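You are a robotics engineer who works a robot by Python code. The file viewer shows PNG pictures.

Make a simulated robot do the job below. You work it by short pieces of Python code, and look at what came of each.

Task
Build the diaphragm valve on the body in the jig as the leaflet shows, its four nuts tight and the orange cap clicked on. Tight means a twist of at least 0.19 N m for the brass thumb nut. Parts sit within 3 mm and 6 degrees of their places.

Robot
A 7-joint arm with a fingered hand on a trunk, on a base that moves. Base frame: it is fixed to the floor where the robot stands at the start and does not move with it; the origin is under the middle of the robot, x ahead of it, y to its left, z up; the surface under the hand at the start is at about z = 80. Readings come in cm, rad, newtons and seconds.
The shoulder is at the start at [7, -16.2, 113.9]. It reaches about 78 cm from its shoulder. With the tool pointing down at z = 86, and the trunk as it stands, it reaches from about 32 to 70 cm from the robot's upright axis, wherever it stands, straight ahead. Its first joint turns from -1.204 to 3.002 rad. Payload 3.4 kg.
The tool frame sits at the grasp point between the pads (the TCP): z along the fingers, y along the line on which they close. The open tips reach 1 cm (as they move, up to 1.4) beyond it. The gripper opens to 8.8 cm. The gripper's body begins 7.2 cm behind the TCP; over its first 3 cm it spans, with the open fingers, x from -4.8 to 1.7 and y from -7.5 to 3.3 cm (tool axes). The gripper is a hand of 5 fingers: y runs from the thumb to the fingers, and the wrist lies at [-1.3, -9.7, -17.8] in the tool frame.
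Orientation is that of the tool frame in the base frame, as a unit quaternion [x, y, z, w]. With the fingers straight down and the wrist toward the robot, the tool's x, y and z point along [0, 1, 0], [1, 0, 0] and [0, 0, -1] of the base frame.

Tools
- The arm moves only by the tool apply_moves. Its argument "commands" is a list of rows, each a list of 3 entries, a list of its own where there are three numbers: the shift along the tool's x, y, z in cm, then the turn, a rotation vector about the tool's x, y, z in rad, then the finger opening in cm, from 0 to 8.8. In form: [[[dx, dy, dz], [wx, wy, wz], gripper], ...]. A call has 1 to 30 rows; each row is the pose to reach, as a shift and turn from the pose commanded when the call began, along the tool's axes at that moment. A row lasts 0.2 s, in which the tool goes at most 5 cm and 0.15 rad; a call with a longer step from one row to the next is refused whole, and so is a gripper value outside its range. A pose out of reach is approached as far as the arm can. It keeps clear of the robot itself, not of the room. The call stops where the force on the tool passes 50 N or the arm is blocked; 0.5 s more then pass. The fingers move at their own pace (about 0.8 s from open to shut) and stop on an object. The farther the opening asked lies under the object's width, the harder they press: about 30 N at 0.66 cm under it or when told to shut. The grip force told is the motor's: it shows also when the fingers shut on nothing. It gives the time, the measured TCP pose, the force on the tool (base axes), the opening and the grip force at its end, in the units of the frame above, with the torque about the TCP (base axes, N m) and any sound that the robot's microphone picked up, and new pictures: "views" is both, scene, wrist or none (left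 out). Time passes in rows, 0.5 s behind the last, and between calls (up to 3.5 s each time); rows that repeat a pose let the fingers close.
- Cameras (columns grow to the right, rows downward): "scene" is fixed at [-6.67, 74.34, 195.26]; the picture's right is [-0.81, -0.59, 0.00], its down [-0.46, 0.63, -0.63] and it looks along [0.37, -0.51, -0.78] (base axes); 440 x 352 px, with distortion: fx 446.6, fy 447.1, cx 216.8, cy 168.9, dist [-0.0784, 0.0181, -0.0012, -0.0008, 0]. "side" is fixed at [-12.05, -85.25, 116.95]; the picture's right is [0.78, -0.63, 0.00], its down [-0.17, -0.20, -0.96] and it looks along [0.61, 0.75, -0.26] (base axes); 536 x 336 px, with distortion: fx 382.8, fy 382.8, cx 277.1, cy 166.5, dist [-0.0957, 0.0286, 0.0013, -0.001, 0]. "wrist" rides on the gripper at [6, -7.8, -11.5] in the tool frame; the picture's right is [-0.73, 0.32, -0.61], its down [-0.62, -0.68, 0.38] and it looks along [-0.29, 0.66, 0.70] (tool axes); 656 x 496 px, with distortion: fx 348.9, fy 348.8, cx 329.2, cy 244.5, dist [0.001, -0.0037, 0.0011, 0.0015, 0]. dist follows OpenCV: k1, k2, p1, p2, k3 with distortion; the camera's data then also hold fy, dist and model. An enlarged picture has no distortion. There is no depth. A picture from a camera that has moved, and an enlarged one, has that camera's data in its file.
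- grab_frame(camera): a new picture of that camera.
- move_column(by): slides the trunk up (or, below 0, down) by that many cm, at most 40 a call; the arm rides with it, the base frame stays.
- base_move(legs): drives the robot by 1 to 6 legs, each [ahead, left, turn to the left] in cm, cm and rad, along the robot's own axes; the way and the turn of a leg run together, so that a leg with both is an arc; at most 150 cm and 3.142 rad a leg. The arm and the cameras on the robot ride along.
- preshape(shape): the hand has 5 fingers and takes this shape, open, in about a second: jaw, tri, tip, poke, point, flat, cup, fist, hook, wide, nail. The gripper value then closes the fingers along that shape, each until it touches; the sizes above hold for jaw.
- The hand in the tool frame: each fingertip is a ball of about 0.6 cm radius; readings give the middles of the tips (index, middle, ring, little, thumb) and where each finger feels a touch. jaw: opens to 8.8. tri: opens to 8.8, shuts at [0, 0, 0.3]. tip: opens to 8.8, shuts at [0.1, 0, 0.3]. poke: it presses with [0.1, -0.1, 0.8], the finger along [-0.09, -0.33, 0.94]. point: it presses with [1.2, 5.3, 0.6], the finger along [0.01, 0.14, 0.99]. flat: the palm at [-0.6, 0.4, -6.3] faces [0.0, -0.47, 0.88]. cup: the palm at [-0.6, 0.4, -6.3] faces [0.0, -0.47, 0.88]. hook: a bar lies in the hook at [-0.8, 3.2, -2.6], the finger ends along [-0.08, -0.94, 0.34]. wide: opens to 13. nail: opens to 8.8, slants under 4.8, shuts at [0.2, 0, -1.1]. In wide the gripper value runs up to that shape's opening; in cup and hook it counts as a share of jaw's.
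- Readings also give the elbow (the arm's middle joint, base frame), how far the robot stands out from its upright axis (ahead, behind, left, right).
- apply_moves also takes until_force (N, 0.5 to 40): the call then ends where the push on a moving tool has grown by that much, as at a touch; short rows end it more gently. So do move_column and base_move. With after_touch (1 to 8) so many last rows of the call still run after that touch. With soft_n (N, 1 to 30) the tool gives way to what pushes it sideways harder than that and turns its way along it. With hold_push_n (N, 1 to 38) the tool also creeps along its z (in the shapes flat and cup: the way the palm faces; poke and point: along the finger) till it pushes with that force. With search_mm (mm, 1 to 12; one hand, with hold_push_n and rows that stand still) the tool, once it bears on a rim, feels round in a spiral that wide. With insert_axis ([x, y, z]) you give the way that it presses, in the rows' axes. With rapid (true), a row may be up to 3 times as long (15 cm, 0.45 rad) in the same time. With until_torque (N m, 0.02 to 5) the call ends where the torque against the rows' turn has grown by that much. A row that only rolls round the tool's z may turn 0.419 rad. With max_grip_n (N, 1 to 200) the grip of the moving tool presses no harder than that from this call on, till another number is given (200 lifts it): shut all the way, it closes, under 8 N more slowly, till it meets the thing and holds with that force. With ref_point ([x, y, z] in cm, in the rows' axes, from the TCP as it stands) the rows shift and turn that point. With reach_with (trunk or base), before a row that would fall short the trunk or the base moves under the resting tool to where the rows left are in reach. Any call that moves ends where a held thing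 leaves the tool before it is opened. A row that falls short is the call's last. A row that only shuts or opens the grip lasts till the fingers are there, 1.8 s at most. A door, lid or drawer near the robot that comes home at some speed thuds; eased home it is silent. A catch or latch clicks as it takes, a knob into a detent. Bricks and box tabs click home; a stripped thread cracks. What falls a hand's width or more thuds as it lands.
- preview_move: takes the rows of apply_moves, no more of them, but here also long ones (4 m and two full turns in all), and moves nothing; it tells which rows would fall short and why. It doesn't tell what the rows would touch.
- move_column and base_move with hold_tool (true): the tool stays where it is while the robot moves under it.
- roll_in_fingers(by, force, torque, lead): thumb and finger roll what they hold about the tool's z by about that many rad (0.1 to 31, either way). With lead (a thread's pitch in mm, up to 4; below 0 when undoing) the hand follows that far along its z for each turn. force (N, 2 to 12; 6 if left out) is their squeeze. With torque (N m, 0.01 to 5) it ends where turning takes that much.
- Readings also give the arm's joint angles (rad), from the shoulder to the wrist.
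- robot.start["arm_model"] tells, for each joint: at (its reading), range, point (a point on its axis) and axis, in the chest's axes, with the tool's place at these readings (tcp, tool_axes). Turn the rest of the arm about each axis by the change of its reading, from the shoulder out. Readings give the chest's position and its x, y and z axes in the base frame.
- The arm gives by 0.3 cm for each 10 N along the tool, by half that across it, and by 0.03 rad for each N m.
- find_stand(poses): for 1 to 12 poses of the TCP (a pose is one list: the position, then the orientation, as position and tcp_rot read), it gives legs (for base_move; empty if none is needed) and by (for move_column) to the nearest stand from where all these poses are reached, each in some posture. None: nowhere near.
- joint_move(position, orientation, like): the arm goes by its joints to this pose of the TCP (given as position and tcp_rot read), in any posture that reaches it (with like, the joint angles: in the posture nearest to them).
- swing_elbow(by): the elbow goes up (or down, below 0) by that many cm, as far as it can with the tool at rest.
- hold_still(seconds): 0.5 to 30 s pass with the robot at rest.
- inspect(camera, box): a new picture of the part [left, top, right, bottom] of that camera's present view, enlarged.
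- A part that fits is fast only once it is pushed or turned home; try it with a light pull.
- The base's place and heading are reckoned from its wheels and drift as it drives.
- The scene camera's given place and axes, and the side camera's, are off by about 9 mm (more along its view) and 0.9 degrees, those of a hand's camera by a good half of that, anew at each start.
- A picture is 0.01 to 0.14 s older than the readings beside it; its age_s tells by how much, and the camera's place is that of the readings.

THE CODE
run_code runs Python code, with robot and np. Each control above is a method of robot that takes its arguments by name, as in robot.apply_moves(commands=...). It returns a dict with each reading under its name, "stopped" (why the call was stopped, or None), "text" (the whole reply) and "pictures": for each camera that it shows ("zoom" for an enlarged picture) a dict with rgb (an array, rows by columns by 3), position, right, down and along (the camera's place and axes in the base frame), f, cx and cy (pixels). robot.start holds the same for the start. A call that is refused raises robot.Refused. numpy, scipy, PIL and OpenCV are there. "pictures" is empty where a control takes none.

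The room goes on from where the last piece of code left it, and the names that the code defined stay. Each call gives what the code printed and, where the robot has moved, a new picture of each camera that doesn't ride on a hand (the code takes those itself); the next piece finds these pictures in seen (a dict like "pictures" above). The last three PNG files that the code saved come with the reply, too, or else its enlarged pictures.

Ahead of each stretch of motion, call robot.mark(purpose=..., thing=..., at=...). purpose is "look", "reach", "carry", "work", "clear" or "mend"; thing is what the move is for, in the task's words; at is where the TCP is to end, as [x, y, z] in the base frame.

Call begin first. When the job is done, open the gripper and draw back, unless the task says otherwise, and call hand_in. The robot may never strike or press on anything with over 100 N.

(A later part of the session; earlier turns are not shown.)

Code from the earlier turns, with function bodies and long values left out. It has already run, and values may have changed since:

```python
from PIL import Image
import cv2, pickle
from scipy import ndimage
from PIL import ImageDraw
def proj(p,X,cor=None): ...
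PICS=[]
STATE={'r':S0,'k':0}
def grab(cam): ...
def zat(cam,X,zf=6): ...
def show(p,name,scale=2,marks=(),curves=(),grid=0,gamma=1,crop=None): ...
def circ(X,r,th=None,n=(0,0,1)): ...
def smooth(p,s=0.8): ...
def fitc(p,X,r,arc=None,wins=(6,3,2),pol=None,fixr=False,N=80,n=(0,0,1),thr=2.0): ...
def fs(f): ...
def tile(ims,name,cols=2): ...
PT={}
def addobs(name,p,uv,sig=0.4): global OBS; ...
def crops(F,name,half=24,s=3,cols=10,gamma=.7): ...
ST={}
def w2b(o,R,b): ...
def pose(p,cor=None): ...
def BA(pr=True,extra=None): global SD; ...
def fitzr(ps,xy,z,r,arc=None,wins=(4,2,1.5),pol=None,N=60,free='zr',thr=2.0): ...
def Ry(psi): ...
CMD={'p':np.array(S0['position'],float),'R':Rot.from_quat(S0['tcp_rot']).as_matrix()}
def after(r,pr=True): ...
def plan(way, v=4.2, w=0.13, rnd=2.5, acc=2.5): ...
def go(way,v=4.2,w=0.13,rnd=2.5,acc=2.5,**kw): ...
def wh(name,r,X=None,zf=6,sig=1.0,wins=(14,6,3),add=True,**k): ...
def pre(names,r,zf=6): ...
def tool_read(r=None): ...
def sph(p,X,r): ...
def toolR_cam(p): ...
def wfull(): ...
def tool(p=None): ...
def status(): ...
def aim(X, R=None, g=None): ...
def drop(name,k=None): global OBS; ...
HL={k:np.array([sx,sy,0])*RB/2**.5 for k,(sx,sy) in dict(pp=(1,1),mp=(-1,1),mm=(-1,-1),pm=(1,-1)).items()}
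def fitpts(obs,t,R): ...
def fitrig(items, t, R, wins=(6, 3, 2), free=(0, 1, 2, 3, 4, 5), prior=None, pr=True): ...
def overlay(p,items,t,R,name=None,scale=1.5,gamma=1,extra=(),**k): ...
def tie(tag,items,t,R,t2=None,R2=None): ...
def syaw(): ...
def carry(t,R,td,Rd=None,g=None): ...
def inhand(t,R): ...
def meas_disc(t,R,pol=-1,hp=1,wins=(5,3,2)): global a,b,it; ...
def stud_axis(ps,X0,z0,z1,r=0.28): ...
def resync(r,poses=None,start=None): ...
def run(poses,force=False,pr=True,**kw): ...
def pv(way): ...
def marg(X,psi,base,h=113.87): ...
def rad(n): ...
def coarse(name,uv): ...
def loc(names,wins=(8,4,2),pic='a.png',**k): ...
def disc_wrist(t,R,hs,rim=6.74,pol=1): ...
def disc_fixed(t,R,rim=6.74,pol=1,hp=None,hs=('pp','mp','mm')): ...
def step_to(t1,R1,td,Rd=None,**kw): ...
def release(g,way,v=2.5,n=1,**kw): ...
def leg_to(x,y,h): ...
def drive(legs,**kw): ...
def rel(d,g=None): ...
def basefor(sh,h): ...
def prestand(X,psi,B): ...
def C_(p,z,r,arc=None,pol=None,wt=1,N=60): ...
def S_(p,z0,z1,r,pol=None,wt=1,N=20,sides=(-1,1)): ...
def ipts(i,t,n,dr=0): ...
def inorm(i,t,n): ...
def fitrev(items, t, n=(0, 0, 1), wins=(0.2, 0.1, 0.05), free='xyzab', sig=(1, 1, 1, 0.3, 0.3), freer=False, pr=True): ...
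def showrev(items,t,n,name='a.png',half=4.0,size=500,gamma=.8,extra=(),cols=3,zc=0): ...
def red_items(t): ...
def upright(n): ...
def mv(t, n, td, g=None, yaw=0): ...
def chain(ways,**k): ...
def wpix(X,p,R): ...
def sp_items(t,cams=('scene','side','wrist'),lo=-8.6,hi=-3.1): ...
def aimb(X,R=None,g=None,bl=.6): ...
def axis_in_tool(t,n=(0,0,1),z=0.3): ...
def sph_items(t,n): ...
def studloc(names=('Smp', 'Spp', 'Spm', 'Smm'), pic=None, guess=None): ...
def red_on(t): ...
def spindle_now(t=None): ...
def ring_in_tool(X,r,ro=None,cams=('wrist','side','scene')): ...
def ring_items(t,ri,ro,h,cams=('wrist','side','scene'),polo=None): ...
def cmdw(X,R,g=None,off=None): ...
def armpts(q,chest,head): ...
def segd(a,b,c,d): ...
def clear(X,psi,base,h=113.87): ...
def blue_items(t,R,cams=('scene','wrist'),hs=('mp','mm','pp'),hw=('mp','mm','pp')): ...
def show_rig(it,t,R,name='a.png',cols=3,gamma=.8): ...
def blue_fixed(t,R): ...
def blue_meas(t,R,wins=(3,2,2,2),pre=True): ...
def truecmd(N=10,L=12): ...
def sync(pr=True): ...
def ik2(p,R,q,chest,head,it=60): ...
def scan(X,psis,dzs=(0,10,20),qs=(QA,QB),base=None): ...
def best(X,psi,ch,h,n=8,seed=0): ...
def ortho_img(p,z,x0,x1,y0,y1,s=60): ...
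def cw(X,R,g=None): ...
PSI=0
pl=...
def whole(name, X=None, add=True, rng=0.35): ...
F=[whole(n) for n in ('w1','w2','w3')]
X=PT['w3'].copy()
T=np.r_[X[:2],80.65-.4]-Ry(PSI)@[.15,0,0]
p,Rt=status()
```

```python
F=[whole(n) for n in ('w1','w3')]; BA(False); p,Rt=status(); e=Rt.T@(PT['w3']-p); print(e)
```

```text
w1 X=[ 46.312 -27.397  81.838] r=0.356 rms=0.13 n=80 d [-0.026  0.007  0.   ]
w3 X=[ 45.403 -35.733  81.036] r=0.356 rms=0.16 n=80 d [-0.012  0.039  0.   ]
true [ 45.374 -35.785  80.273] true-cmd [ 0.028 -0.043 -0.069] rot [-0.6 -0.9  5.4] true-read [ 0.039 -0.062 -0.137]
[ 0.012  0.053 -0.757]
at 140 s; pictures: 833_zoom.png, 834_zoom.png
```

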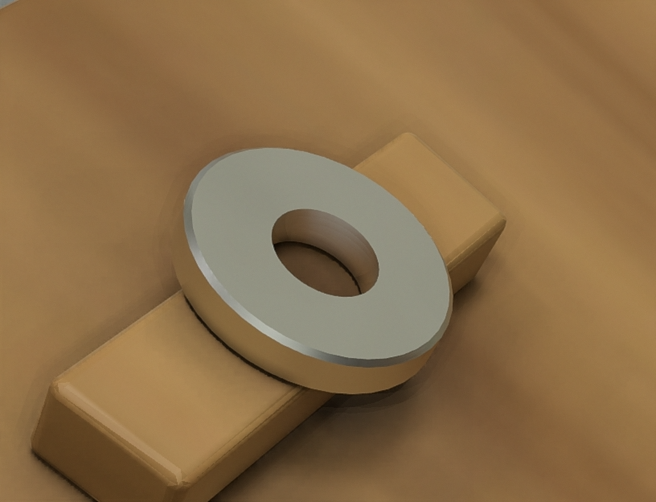

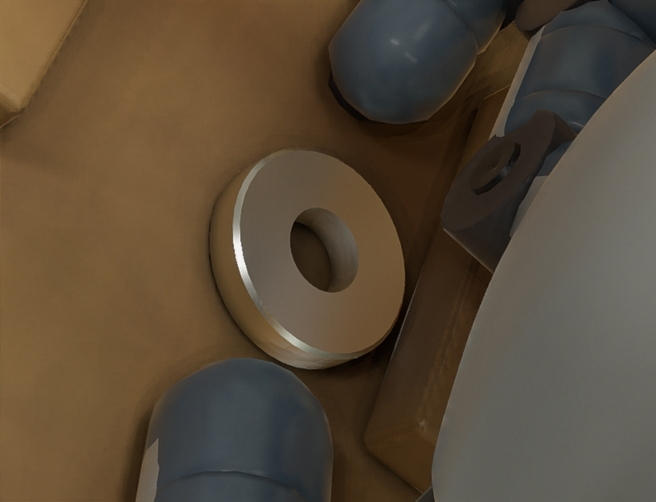

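```python
c=rel([-.13,0.03,0.03])
r=run([c]*3,hold_push_n=3); sync()
r=run([(CMD['p'],CMD['R'],0)]*3,hold_push_n=3,max_grip_n=5); sync(); status()
tile([show(zat('side',X,6),None,1.5,gamma=.7),show(zat('wrist',X,4),None,1.1,gamma=.7)],'a.png')
```

```text
t 140.7 stop None pos [44.89, -36.25, 80.4] dcmd [-0.1   0.13 -0.15] drot(mrad) [0. 0. 0.] F [0.2, 1.3, 3.1] M [0.01, -0.01, 0.04] g 2.88 0.1
  q [1.461, 1.318, -2.044, 1.569, -2.309, 0.522, -2.044] tips [[0.08, 1.95, -1.15], [-0.71, -0.3, -4.03], [-2.15, -0.64, -4.74], [-3.13, -0.67, -5.2], [0.16, -2.04, -1.2]] {'mean force': [0.32, 0.79, 2.99], 'touch': [[0.46, 1.76, -0.42], None, None, None, None], "joints allow a turn about the tool's z of": [2.094, -0.175]}
sync [-0.069  0.006 -0.394] [-3.7  1.5 -7.2] 0.018 18
t 142.1 stop None pos [44.95, -36.42, 80.19] dcmd [-0.1   0.13 -0.15] drot(mrad) [0. 0. 0.] F [1.4, 0.4, 2.9] M [-0.01, 0.0, -0.01] g 1.47 4.8
  q [1.461, 1.316, -2.046, 1.567, -2.306, 0.522, -2.046] tips [[0.26, 1.23, -1.07], [-0.69, -0.27, -4.19], [-2.07, -0.48, -4.74], [-2.97, -0.72, -5.3], [0.18, -1.42, -1.19]] {'mean force': [0.9, -0.39, 3.35], 'touch': [[0.21, 0.79, -0.84], None, None, None, [0.4, -0.89, -0.87]], "joints allow a turn about the tool's z of": [2.094, -0.175]}
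sync [-0.159  0.142 -0.129] [-3.3  0.9 -7.1] 0.019 18
true [ 45.301 -36.048  80.23 ] true-cmd [-0.097 -0.078  0.02 ] rot [ 1.2 -1.1  3.7] true-read [-0.156 -0.067  0.04 ]
at 142 s; pictures: scene, side, a.png
```

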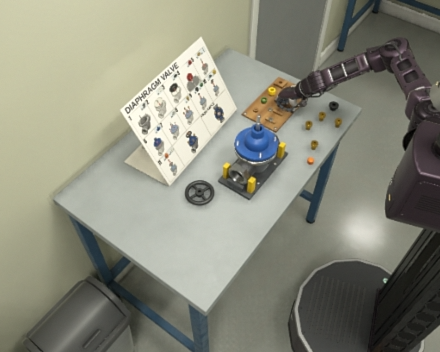

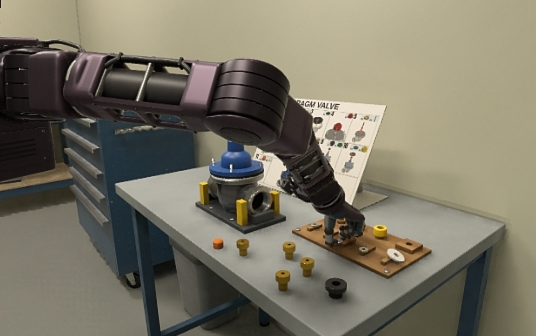

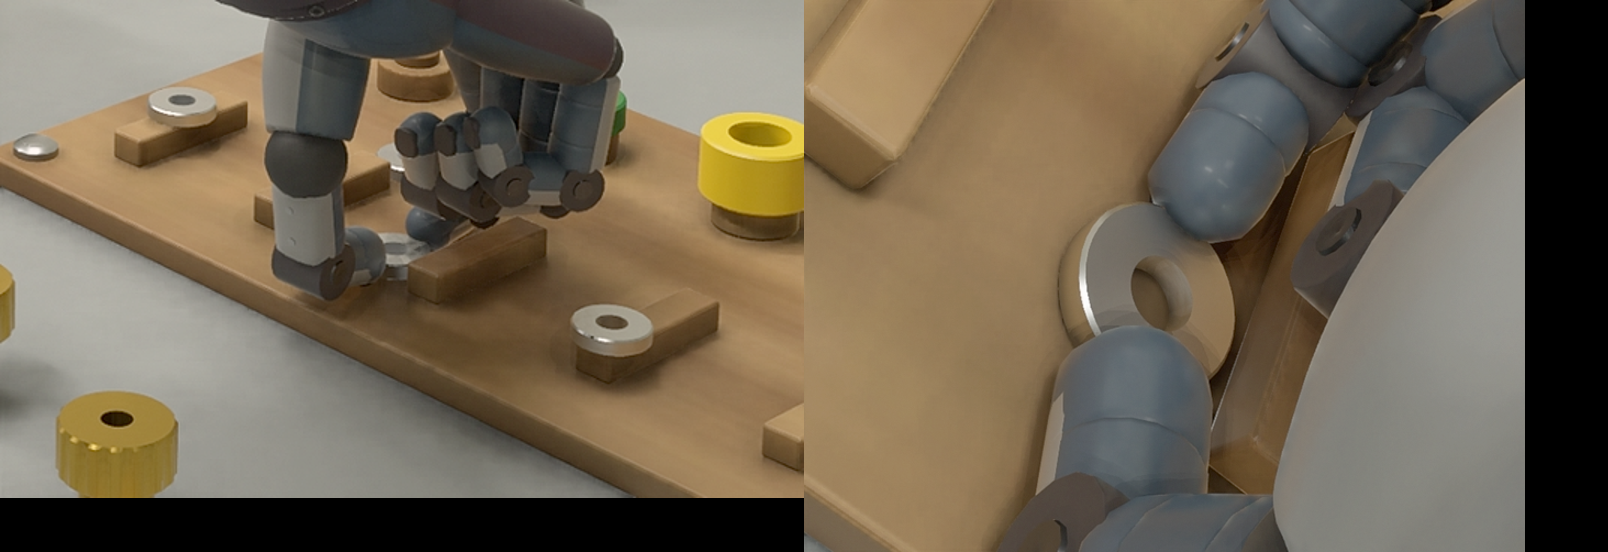

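```python
robot.mark(purpose='carry',thing='washer',at=[PT['Spm'][0],PT['Spm'][1],93.2])
r=run([rel([0,0,-z]) for z in (.5,1.3,2.1,2.6)]); p,Rt=status()
tile([show(zat('side',X+[0,0,2.5],6),None,1.5,gamma=.7),show(zat('wrist',p+[0,0,.8],4),None,1.1,gamma=.7)],'a.png')
```

```text
t 143.3 stop None pos [44.9, -36.42, 82.83] dcmd [ 0.025 -0.017  0.02 ] drot(mrad) [ 3.3 -0.9  7.1] F [1.1, 0.2, -0.8] M [-0.02, 0.01, 0.0] g 1.0 4.7
  q [1.525, 1.356, -2.026, 1.614, -2.229, 0.59, -2.142] tips [[0.2, 1.02, -1.11], [-0.71, -0.22, -4.79], [-2.03, -0.53, -5.4], [-2.97, -0.45, -5.85], [0.23, -1.39, -1.07]] {'touch': [[0.13, 0.75, -0.5], None, None, None, [0.09, -0.97, -0.53]], "joints allow a turn about the tool's z of": [1.92, -0.175]}
true [ 45.441 -35.986  82.729] true-cmd [ 0.059 -0.021 -0.082] rot [1.2 0.4 5.1] true-read [ 0.034 -0.004 -0.101]
at 143 s; pictures: scene, side, a.png
```

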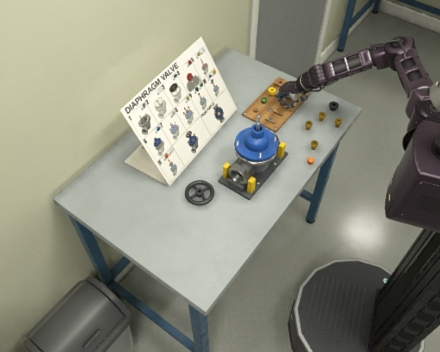

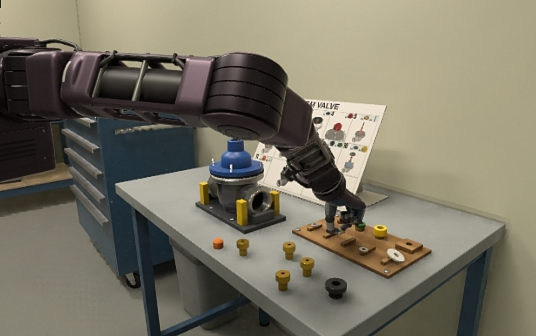

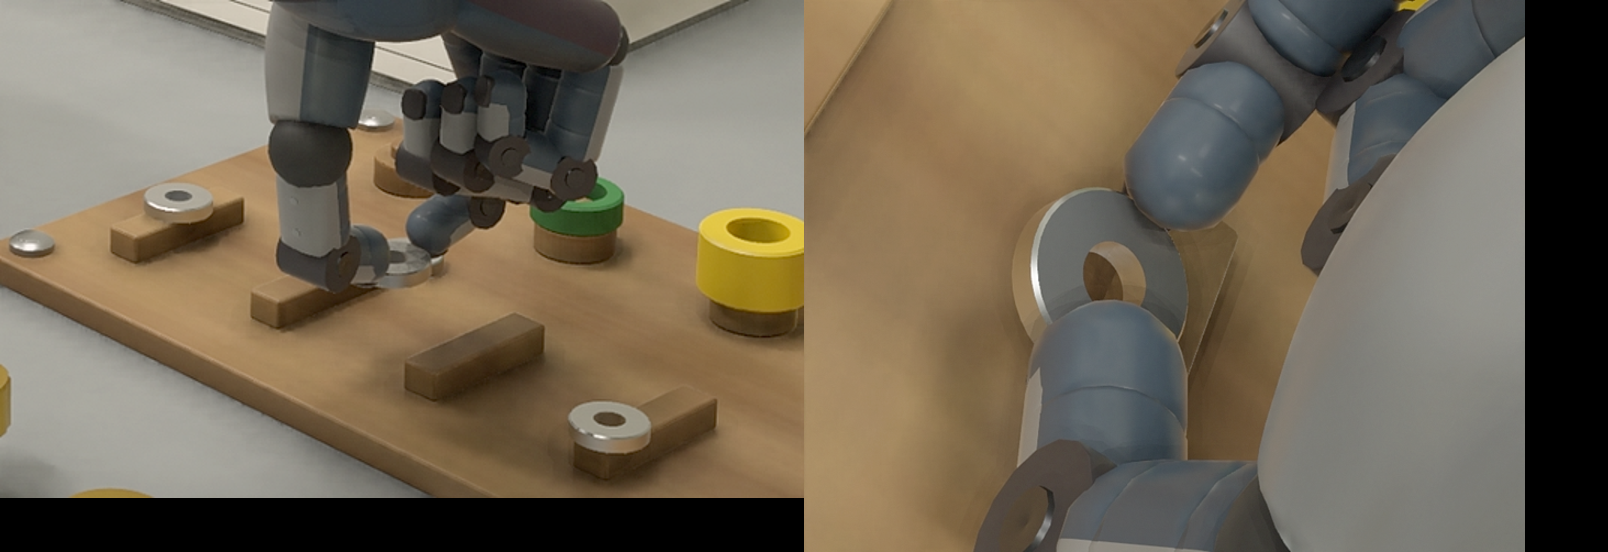

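```python
q=[p_ for p_ in PICS if p_['k']==STATE['k']-3 and p_['cam']=='wrist' and p_['f']>1500][0]
print(fitzr([q],PT['w1'],PT['w1'][2],.82,free='xyr',wins=(6,3,2)),fitzr([q],PT['w1'],PT['w1'][2],.356,free='xyr',wins=(6,3,2)))
print(fitzr([q],PT['w1'],PT['w1'][2]-.05,.88,arc='far',free='r',wins=(4,3,2)),fitzr([q],PT['w1'],PT['w1'][2]-.36,.88,arc=[(-70,70)],free='z',wins=(6,3,2)))
def tarc(p,t,a0,a1):
    # arc given in tool bearing (deg from tool x towards tool y) -> about the camera direction
    o,_=pose(p); c=np.degrees(np.arctan2(o[1]-t[1],o[0]-t[0])); Rt=tool()[1]; x=np.degrees(np.arctan2(Rt[1,0],Rt[0,0])); return (x-a1-c,x-a0-c)
def washer_items(t,hid=True):
    w=zat('wrist',t,6)
    return [C_(w,0,.356,[tarc(w,t,-20,230)] if hid else None,None,N=60),C_(w,0,.825,[tarc(w,t,-25,60),tarc(w,t,140,205)],None,N=60),C_(w,-.36,.88,[tarc(w,t,-35,25)],None,wt=.7,N=25)]
t=p+Rt@np.array([.2,-.1,-.55]); it=washer_items(t); t1,n1=fitrev(it,t,wins=(.2,.12,.06,.03,.03),sig=(1,1,.3,.2,.2)); showrev(it,t1,n1,half=1.6,size=700); print(Rt.T@(t1-p),Rt.T@n1)
```

```text
(array([ 46.342, -27.406,  81.831,   0.859]), 0.11319127820489991, 59) (array([ 46.341, -27.406,  81.831,   0.358]), 0.05058545440098229, 60)
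(array([ 46.342, -27.405,  81.781,   0.903]), 0.47430674092535446, 57) (array([ 46.342, -27.405,  81.408,   0.88 ]), 0.21752063342184158, 44)
rev [ 45.839 -36.048  82.679] tilt deg [ 6.16 -3.66] wrc9/60:0.59 wrc22/60:0.16 wrc21/25:0.17 
[-0.065  0.397  0.052] [-0.065  0.113 -0.991]
at 143 s; pictures: a.png
```

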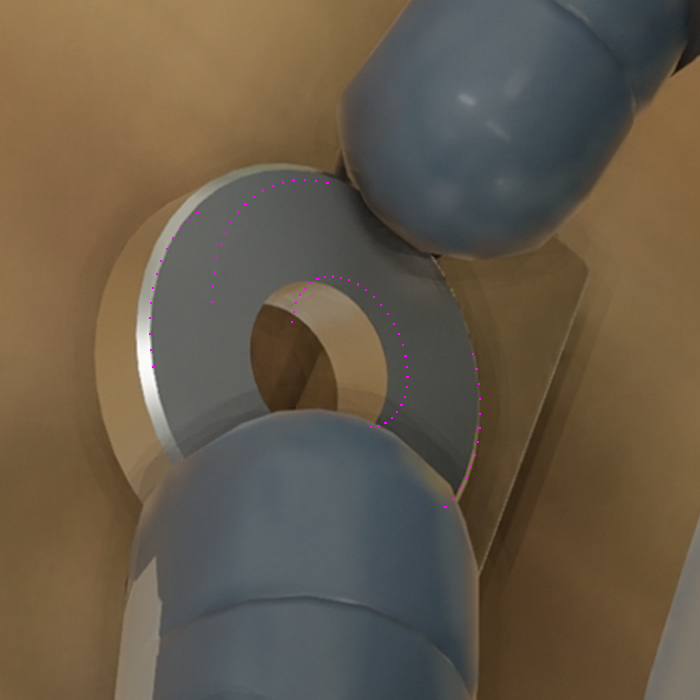

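```python
def gmag(p,s=1.5):
    key='_g%.1f'%s
    if key not in p:
        im=np.asarray(p['rgb']).astype(np.float32); p[key]=(ndimage.gaussian_filter(im,(s,s,0),order=(0,1,0)),ndimage.gaussian_filter(im,(s,s,0),order=(1,0,0)))
    return p[key]
def search(items,t,n=(0,0,1),rng=.4,step=.02,s=1.5):
    # best common image shift of the items of the first picture, as a horizontal shift
    n=np.array(n,float); p=items[0]['p']; gx,gy=gmag(p,s); U=[];Nn=[]
    for i in items:
        if i['p'] is p: i.pop('th',None); uv,nr=inorm(i,t,n); U.append(uv);Nn.append(nr)
    U=np.vstack(U);Nn=np.vstack(Nn); d=np.arange(-rng,rng+1e-6,step); G=np.stack(np.meshgrid(d,d,indexing='ij'),-1).reshape(-1,2)
    sh=proj(p,t+np.c_[G,np.zeros(len(G))])-proj(p,t); P=U[None]+sh[:,None]; H,W=gx.shape[:2]
    ix=np.clip(np.round(P[...,0]).astype(int),0,W-1);iy=np.clip(np.round(P[...,1]).astype(int),0,H-1)
    m=np.linalg.norm(gx[iy,ix]*Nn[None,:,0,None]+gy[iy,ix]*Nn[None,:,1,None],axis=-1); sc_=np.sqrt(m).mean(1); k=sc_.argmax()
    return t+np.r_[G[k],0]
def washer_items(t,hid=True):
    w=zat('wrist',t,6)
    return [C_(w,0,.357,[tarc(w,t,-20,230)] if hid else None,None,N=60),C_(w,0,.858,[tarc(w,t,-25,45),tarc(w,t,140,205)],None,N=60),C_(w,-.40,.89,[tarc(w,t,-35,25)],None,wt=.7,N=25)]
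t=p+Rt@np.array([.2,-.1,-.55]); it=washer_items(t); t=search(it,t); t1,n1=fitrev(it,t,wins=(.06,.04,.025,.025),sig=(1,1,.3,.2,.2)); showrev(it,t1,n1,half=1.6,size=700); print(Rt.T@(t1-p),Rt.T@n1)
```

```text
rev [ 45.3   -35.674  83.206] tilt deg [-1.73  0.92] wrc51/60:0.07 wrc51/59:0.09 wrc25/25:0.33 
[ 0.313 -0.136 -0.479] [ 0.016 -0.024 -1.   ]
at 143 s; pictures: a.png
```

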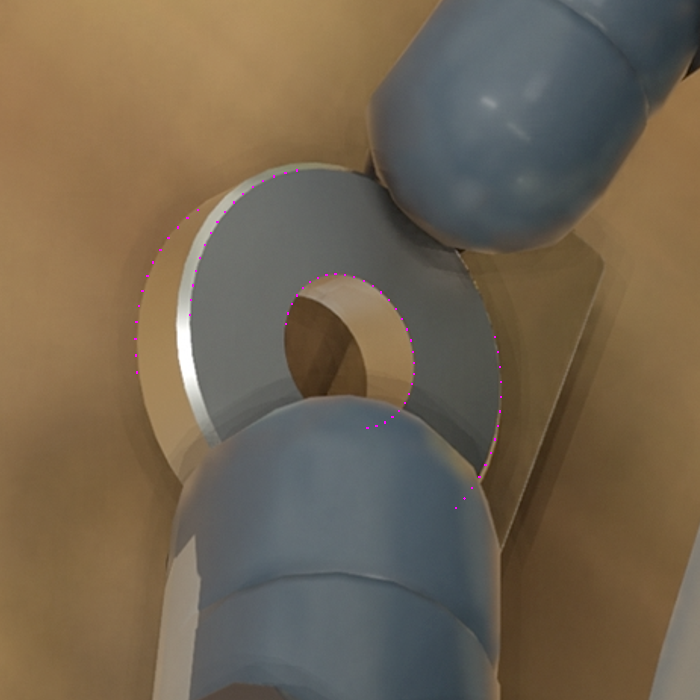

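```python
IH=(Rt.T@(t1-p),Rt.T@n1); K='Spm'; RP=Ry(35)
H=PT[K]+[0,0,1.75]-RP@IH[0]
pl=chain([([cw([45.3,-33,91],Ry(8)),cw([44.3,-17,99.5],Ry(30)),cw(H+[0,-.3,2.0],RP)],dict(v=3.2,rnd=4,acc=3)),([cw(H,RP)],dict(v=.7,acc=2))])
r=run(pl); sync(); status()
show(wfull(),'a.png',1.3,marks=[proj(wfull(),PT['S'+k]) for k in HL])
tile([show(zat('scene',H,6),None,1.5,gamma=.8),show(zat('side',H,6),None,1.5,gamma=.8)],'b.png')
```

```text
t 147.0 stop None pos [43.64, -11.24, 95.95] dcmd [-0.059 -0.086  0.256] drot(mrad) [2.7 0.8 1.1] F [-0.8, -0.8, 0.3] M [-0.02, 0.06, -0.03] g 0.98 5.0
  q [1.763, 0.995, -1.862, 1.827, -1.887, 0.869, -2.477] tips [[0.2, 1.02, -1.11], [-0.71, -0.22, -4.79], [-2.03, -0.53, -5.4], [-2.97, -0.45, -5.85], [0.23, -1.39, -1.07]] {'touch': [[-0.03, 0.75, -0.43], None, None, None, [0.13, -0.94, -0.54]], "joints allow a turn about the tool's z of": [1.92, -0.175]}
sync [ 0.059 -0.038  0.007] [ 0.5 -0.2  0.2] 0.015 18
true [ 43.943 -10.74   95.886] true-cmd [-0.102  0.025  0.186] rot [ 1.4  0.3 -0.2] true-read [ 0.015  0.074 -0.064]
at 147 s; pictures: scene, side, a.png, b.png
```

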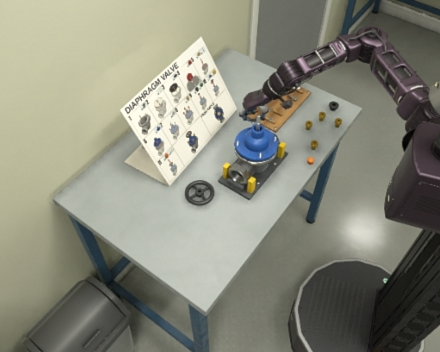

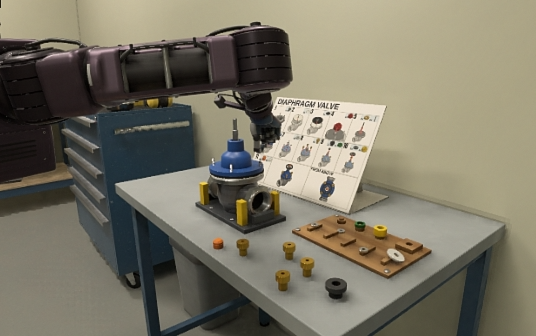

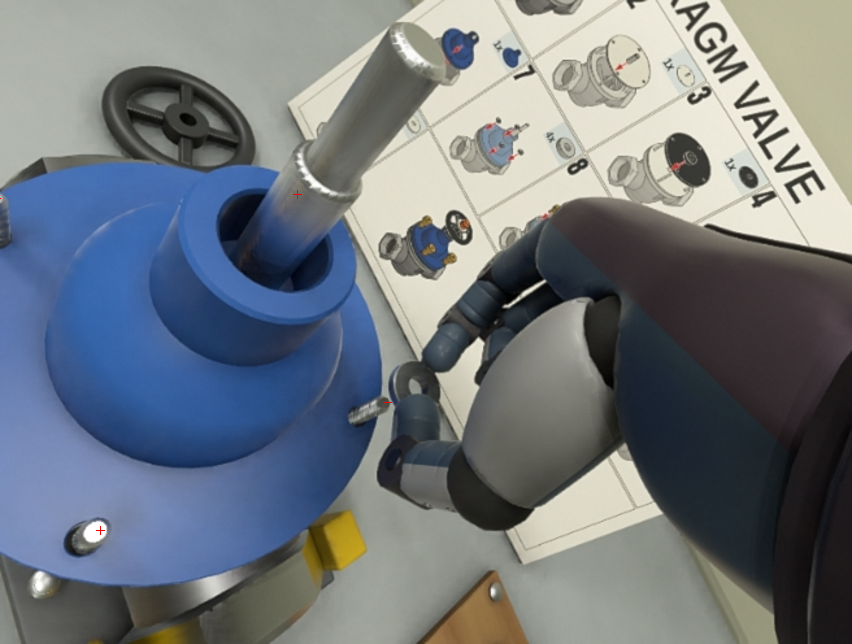

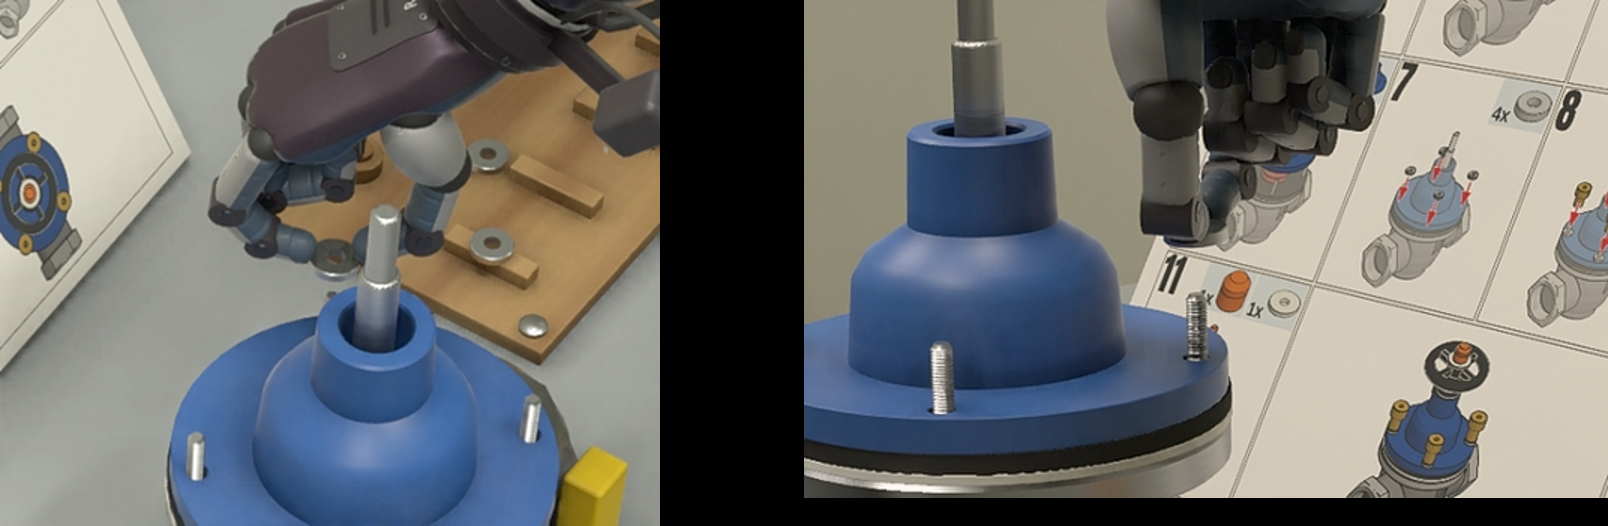

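```python
def wash_meas(K,studs,scene=True,hid=True,IHg=None,name='a.png',others=()):
    global IH
    studloc(studs)
    if others: loc(list(others),pic=None)
    p,Rt=status(); t=p+Rt@IH[0]; n=Rt@IH[1]
    it=washer_items(t,hid); t=search(it,t,n,rng=.15); t,n=fitrev(it,t,n,wins=(.04,.025,.025),sig=(1,1,.1,.1,.1))
    if scene:
        a=zat('scene',t,6); it2=it+[C_(a,0,.35,None,None,wt=2,N=30)]; t,n=fitrev(it2,t,n,wins=(.05,.03,.025),sig=(1,1,.2,.1,.1)); it=it2
    showrev(it,t,n,name,half=1.8,size=600,extra=[PT[K]]); IH=(Rt.T@(t-p),Rt.T@n); print('in hand',IH,'\n ERR bottom',t-.4*n-PT[K]); return t,n
t1,n1=wash_meas(K,('Smm','Spm','Smp'),others=['wheel'])
```

```text
shift -0.1 0.0 18.5
Smm X=[ 35.243 -10.551  94.421] r=0.200 rms=0.34 n=80 [-0.092  0.005  0.   ] 
Spm X=[ 43.613 -10.56   94.422] r=0.200 rms=0.31 n=78 [-0.082 -0.011  0.   ] 
station [-0.    -0.     0.001  0.069 -0.002 -0.015]
wheel X=[47.554 12.561 81.234] r=0.545 rms=0.06 n=80 d [ 0.019 -0.045  0.   ]
cost 60.0 nobs 350
scene [-8.963 -9.289 -4.058 -0.498 -0.314 -1.071] +- [0.814 1.436 1.604 0.221 0.231 0.31 ]
side [ 6.964 -0.096  9.254  0.664 -0.07   1.393] +- [0.792 1.912 0.869 0.169 0.304 0.161]
wrist [1.733 1.763 0.615 0.102 0.417 0.075] +- [1.271 1.034 1.417 0.194 0.137 0.227]
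base 1 [-0.064  0.285  0.004]
base 2 [-0.01   0.341  0.008]
base 3 [0.101 0.313 0.005]
base 4 [0.198 0.287 0.008]
base 5 [0.205 0.396 0.009]
station [ 0.001  0.     0.001  0.075 -0.011 -0.005]
true [ 44.038 -10.742  95.879] true-cmd [-0.03   0.018  0.179] rot [2.1 0.7 1.1] true-read [ 0.087  0.067 -0.071]
rev [ 43.747 -10.558  96.326] tilt deg [-2.7   0.55] wrc51/60:0.05 wrc51/59:0.04 wrc25/25:0.36 
rev [ 43.677 -10.564  96.404] tilt deg [-2.49 -0.23] wrc51/60:0.07 wrc51/59:0.07 wrc24/25:0.51 scc13/30:0.45 
in hand (array([ 0.354, -0.192, -0.525]), array([ 0.024, -0.037, -0.999])) 
 ERR bottom [ 0.001 -0.003  1.575]
at 147 s; pictures: a.png
```

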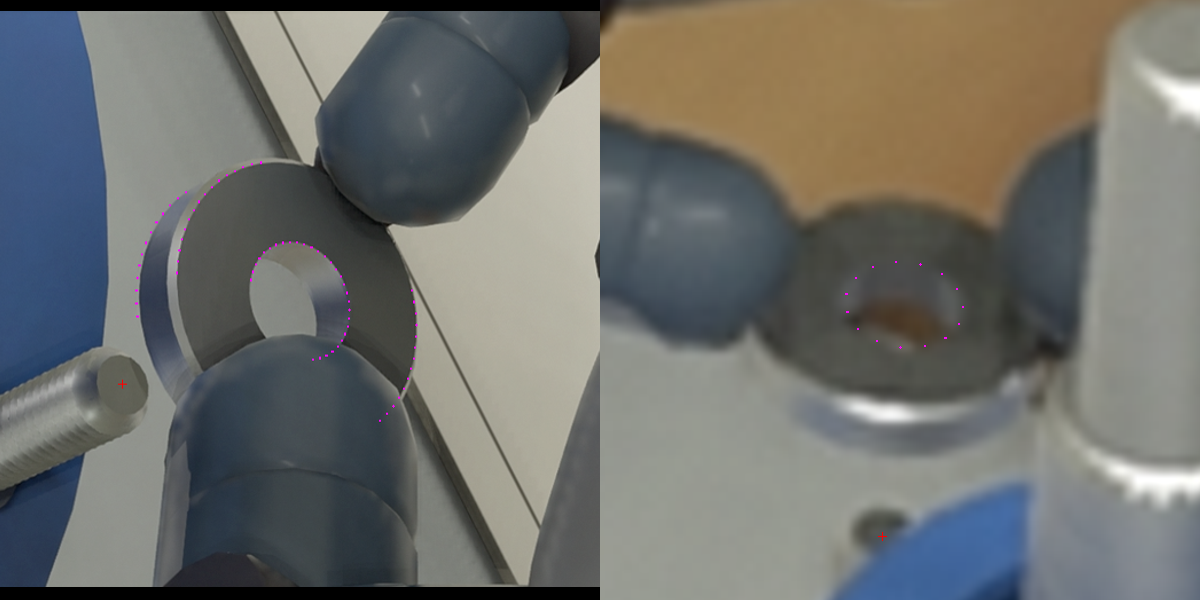

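```python
r=go([(CMD['p']+[-.03,0,-1.3],CMD['R'],0)],v=.4,acc=2)
t1,n1=wash_meas(K,('Smm','Smp'),others=['wheel'],scene=False)
show(zat('side',PT[K],6),'b.png',4,crop=(218,116,318,216),marks=[proj(zat('side',PT[K],6),t1-.4*n1)],gamma=.7)
```

```text
t 148.5 stop None pos [43.77, -11.33, 94.36] dcmd [ 0.042 -0.138 -0.04 ] drot(mrad) [2.2 1.  0.9] F [-0.3, -0.9, 0.8] M [0.0, -0.02, 0.0] g 0.98 5.0
  q [1.73, 0.995, -1.869, 1.824, -1.923, 0.841, -2.461] tips [[0.2, 1.02, -1.11], [-0.71, -0.22, -4.79], [-2.03, -0.53, -5.4], [-2.97, -0.45, -5.85], [0.23, -1.39, -1.07]] {'touch': [[0.12, 0.72, -0.49], None, None, None, [0.09, -0.98, -0.47]], "joints allow a turn about the tool's z of": [1.92, -0.175]}
shift 0.075 0.0 11.9
Smm X=[ 35.422 -10.579  94.428] r=0.200 rms=0.34 n=80 [ 0.087 -0.011  0.   ] 
station [ 0.     0.     0.    -0.066  0.009 -0.006]
wheel X=[47.534 12.653 81.225] r=0.547 rms=0.06 n=80 d [-0.005  0.041  0.   ]
cost 60.9 nobs 354
scene [-8.949 -9.257 -4.039 -0.508 -0.306 -1.083] +- [0.814 1.431 1.598 0.22  0.23  0.309]
side [ 6.957 -0.063  9.254  0.657 -0.07   1.391] +- [0.792 1.904 0.867 0.168 0.304 0.16 ]
wrist [1.685 1.806 0.603 0.097 0.408 0.079] +- [1.262 1.03  1.411 0.194 0.136 0.226]
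base 1 [-0.065  0.285  0.004]
base 2 [-0.01   0.342  0.008]
base 3 [0.097 0.312 0.005]
base 4 [0.199 0.289 0.008]
base 5 [0.19  0.397 0.009]
station [-0.     0.    -0.    -0.067  0.012 -0.029]
true [ 44.024 -10.854  94.384] true-cmd [ 0.003 -0.094 -0.016] rot [2.1 0.4 1.6] true-read [-0.041  0.044  0.024]
rev [ 43.719 -10.671  94.848] tilt deg [-2.65  0.45] wrc51/60:0.04 wrc52/59:0.06 wrc25/25:0.28 
in hand (array([ 0.326, -0.144, -0.463]), array([ 0.035, -0.032, -0.999])) 
 ERR bottom [ 0.042 -0.122  0.021]
at 149 s; pictures: scene, side, a.png, b.png
```

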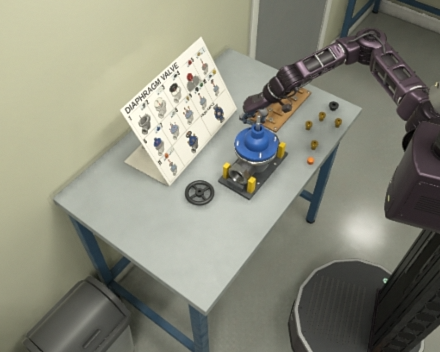

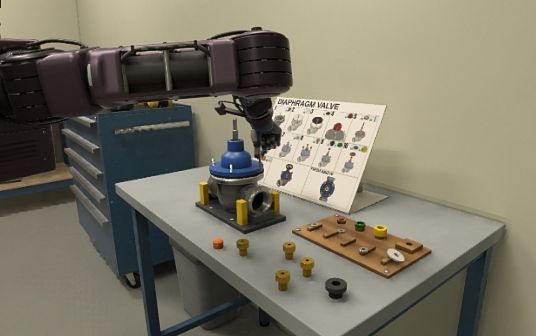

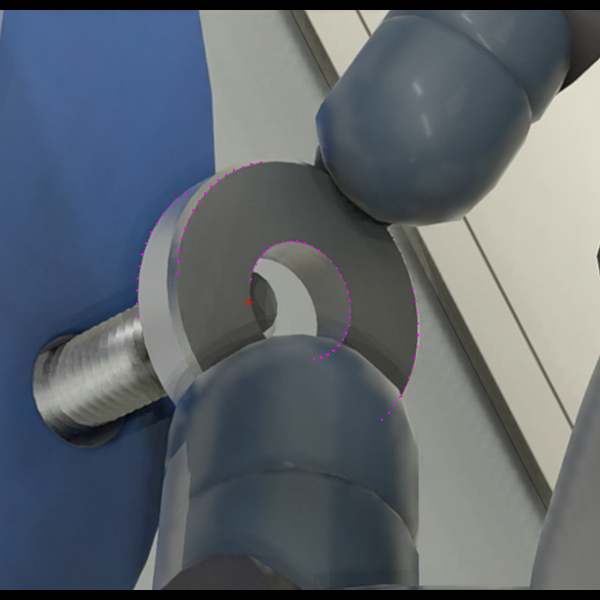

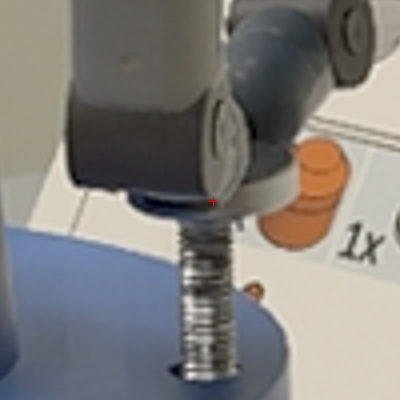

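```python
p0=CMD['p'].copy()
r=run([(p0+[-.03,.10,.03],CMD['R'],0)]+[(p0+[-.03,.11,-z],CMD['R'],0) for z in (.1,.3,.6,.95,1.25,1.4)],until_force=3); sync(); status()
tile([show(zat('side',PT[K],6),None,3,crop=(168,66,368,266),gamma=.7),show(zat('wrist',PT[K]-[0,0,1],5),None,1,gamma=.7)],'a.png')
```

```text
t 150.3 stop None pos [43.81, -11.09, 93.16] dcmd [ 0.112 -0.008  0.16 ] drot(mrad) [4.9 1.8 3.6] F [-0.4, -1.4, 0.4] M [0.01, 0.01, -0.02] g 0.95 4.8
  q [1.7, 0.983, -1.892, 1.815, -1.967, 0.806, -2.429] tips [[0.2, 1.02, -1.11], [-0.71, -0.22, -4.79], [-2.03, -0.53, -5.4], [-2.97, -0.45, -5.85], [0.23, -1.39, -1.07]] {'touch': [[0.01, 0.62, -0.44], None, None, None, [0.14, -1.02, -0.45]], "joints allow a turn about the tool's z of": [1.92, -0.175]}
sync [-0.008  0.006 -0.   ] [0.3 0.4 0.6] 0.015 18
true [ 44.026 -10.557  92.952] true-cmd [ 0.044  0.089 -0.049] rot [4.  0.1 0.4] true-read [-0.076  0.101 -0.208]
at 150 s; pictures: scene, side, a.png
```

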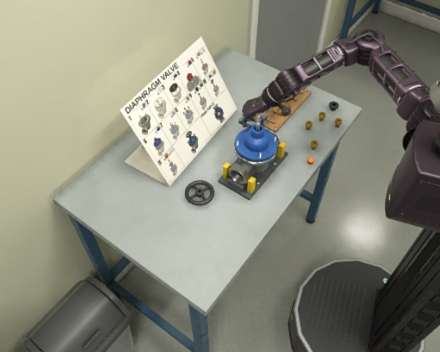

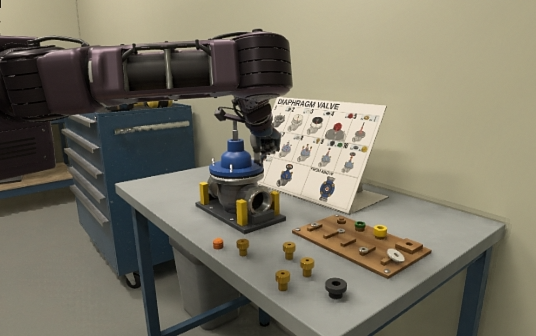

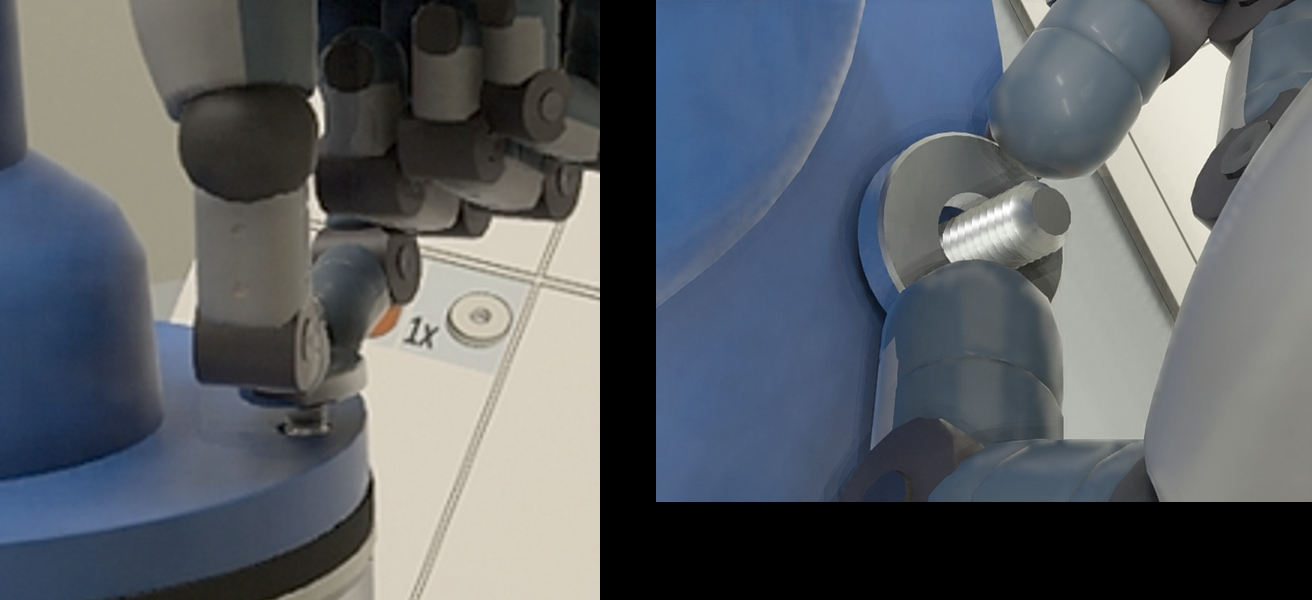

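```python
import inspect as _i, time
print(STATE['r']['text'])
w=wfull(); a=grab('scene'); b=grab('side')
tile([show(w,None,1.2),show(a,None,1.7),show(b,None,1.4),show(zat('side',np.array([42,-9,95.]),4),None,1.4)],'a.png',2)
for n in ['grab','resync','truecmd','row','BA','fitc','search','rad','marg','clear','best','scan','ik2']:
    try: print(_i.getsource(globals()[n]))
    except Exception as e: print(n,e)
print(IH)
```

```text
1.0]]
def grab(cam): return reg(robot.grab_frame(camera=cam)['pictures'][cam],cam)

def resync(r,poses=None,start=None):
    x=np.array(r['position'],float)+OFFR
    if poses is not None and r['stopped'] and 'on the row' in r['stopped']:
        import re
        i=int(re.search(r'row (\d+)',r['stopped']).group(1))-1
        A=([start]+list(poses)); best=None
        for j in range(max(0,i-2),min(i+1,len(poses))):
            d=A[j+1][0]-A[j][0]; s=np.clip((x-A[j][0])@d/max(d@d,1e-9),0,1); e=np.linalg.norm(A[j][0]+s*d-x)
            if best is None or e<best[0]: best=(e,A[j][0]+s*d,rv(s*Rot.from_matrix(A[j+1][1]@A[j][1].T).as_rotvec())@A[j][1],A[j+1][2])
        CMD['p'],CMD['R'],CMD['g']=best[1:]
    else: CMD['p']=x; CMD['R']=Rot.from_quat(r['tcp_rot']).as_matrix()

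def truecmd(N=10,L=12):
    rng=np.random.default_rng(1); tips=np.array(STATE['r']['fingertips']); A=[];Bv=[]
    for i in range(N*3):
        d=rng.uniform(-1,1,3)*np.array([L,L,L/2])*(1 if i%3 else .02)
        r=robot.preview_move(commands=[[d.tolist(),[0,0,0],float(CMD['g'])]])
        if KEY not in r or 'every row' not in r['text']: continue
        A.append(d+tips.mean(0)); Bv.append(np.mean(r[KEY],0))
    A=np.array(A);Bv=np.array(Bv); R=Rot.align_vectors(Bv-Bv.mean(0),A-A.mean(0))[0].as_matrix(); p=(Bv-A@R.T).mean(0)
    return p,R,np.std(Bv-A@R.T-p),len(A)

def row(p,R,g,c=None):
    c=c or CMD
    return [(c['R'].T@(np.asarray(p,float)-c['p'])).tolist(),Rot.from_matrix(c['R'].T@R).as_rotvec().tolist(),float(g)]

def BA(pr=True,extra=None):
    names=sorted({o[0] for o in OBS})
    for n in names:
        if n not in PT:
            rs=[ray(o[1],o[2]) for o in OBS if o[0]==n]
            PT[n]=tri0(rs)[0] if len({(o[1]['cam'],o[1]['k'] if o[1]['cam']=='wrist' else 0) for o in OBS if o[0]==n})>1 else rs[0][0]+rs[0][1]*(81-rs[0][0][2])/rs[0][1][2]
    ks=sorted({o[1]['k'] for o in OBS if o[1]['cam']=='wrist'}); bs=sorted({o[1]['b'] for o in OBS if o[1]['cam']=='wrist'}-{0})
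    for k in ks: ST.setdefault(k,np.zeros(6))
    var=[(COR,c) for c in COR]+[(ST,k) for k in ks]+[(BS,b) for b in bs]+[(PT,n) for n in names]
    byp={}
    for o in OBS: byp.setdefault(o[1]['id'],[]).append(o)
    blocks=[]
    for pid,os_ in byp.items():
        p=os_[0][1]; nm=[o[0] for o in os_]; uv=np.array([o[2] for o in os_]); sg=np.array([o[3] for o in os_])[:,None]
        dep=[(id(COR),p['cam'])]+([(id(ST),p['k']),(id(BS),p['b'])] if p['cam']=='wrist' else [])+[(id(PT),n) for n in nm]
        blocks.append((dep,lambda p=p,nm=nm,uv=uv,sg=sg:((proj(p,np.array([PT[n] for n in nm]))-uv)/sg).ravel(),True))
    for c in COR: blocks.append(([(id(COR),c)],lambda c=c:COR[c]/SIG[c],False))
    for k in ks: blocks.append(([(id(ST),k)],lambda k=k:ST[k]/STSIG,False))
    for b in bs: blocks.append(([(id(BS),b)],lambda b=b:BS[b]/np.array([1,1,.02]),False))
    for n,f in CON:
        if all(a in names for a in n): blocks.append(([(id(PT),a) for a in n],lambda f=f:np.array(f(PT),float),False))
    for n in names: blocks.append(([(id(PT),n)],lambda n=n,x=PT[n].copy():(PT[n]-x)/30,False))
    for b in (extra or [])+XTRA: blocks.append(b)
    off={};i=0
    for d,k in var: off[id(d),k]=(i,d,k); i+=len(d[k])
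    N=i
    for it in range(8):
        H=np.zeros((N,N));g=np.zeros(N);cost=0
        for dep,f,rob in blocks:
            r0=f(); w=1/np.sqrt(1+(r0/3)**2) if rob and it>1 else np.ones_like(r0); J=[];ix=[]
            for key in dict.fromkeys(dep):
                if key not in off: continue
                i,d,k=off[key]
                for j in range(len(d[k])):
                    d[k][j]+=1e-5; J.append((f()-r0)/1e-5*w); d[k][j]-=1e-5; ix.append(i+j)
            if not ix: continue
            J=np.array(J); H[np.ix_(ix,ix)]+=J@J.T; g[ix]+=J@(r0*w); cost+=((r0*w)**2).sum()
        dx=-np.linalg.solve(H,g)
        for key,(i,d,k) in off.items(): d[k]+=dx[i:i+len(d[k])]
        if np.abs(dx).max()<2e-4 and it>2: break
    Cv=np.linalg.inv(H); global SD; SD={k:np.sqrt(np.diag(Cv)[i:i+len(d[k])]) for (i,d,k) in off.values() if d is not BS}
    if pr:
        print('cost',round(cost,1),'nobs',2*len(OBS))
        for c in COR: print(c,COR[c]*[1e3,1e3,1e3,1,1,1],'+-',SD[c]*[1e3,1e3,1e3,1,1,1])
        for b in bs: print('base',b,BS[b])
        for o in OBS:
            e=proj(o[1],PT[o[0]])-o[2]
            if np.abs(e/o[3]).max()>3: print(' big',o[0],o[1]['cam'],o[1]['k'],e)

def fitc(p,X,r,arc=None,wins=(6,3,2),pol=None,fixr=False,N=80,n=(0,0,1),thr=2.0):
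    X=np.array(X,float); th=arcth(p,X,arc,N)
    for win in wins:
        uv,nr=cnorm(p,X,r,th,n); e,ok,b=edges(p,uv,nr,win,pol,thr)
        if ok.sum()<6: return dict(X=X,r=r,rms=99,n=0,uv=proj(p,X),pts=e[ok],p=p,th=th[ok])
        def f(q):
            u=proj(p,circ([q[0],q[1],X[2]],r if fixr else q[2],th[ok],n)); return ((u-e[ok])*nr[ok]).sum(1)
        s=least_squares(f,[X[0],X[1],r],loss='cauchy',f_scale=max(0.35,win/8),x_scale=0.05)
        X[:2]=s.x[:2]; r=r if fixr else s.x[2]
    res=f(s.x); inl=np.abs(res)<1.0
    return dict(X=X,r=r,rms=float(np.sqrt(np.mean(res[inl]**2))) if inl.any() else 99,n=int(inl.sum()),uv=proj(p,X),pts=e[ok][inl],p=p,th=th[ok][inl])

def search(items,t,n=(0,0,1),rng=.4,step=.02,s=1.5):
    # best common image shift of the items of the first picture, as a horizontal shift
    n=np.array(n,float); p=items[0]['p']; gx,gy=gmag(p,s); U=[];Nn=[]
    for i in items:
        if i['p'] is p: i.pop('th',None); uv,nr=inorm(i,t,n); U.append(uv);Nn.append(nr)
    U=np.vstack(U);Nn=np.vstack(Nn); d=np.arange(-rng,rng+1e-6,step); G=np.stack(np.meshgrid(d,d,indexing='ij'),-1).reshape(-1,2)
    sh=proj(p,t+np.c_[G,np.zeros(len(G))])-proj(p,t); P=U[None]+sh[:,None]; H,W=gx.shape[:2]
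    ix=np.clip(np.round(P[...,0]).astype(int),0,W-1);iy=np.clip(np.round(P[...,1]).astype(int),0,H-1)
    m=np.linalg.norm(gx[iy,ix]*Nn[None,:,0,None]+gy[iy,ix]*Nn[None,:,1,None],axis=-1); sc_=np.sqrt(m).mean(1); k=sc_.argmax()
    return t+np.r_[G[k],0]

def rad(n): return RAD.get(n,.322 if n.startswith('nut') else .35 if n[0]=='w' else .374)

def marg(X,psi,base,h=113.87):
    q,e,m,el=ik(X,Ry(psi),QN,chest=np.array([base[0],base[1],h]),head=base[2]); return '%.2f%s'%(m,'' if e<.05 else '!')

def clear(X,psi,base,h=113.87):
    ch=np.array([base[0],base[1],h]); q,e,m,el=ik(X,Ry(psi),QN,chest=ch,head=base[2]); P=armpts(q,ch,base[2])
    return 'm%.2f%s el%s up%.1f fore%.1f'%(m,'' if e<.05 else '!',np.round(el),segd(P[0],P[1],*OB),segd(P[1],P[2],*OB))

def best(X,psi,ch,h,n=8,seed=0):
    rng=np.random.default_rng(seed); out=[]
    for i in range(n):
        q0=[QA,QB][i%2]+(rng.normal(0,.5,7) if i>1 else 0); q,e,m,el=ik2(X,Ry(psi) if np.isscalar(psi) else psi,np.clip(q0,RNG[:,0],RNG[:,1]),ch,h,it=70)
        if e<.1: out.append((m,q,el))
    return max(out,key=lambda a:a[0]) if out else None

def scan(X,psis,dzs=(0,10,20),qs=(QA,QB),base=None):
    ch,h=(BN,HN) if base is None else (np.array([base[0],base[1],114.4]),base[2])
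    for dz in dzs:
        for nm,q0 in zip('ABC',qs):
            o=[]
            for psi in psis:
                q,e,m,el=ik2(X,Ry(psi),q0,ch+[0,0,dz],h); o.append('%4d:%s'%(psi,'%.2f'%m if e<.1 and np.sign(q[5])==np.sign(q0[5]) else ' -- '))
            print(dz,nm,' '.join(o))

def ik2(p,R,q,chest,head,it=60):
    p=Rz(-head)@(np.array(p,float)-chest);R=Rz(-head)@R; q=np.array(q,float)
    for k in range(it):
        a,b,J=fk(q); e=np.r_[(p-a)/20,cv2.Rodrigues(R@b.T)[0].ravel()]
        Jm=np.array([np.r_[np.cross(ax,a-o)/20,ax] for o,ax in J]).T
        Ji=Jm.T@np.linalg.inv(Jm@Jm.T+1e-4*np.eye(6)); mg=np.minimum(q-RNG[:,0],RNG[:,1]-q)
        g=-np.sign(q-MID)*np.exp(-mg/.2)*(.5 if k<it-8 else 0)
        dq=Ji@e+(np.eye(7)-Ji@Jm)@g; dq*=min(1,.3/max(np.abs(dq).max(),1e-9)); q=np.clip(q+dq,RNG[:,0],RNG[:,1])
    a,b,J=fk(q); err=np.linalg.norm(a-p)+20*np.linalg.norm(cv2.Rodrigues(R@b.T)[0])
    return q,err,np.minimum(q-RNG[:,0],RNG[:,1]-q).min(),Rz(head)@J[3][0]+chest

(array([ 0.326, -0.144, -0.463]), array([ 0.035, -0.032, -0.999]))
at 150 s; pictures: a.png
```

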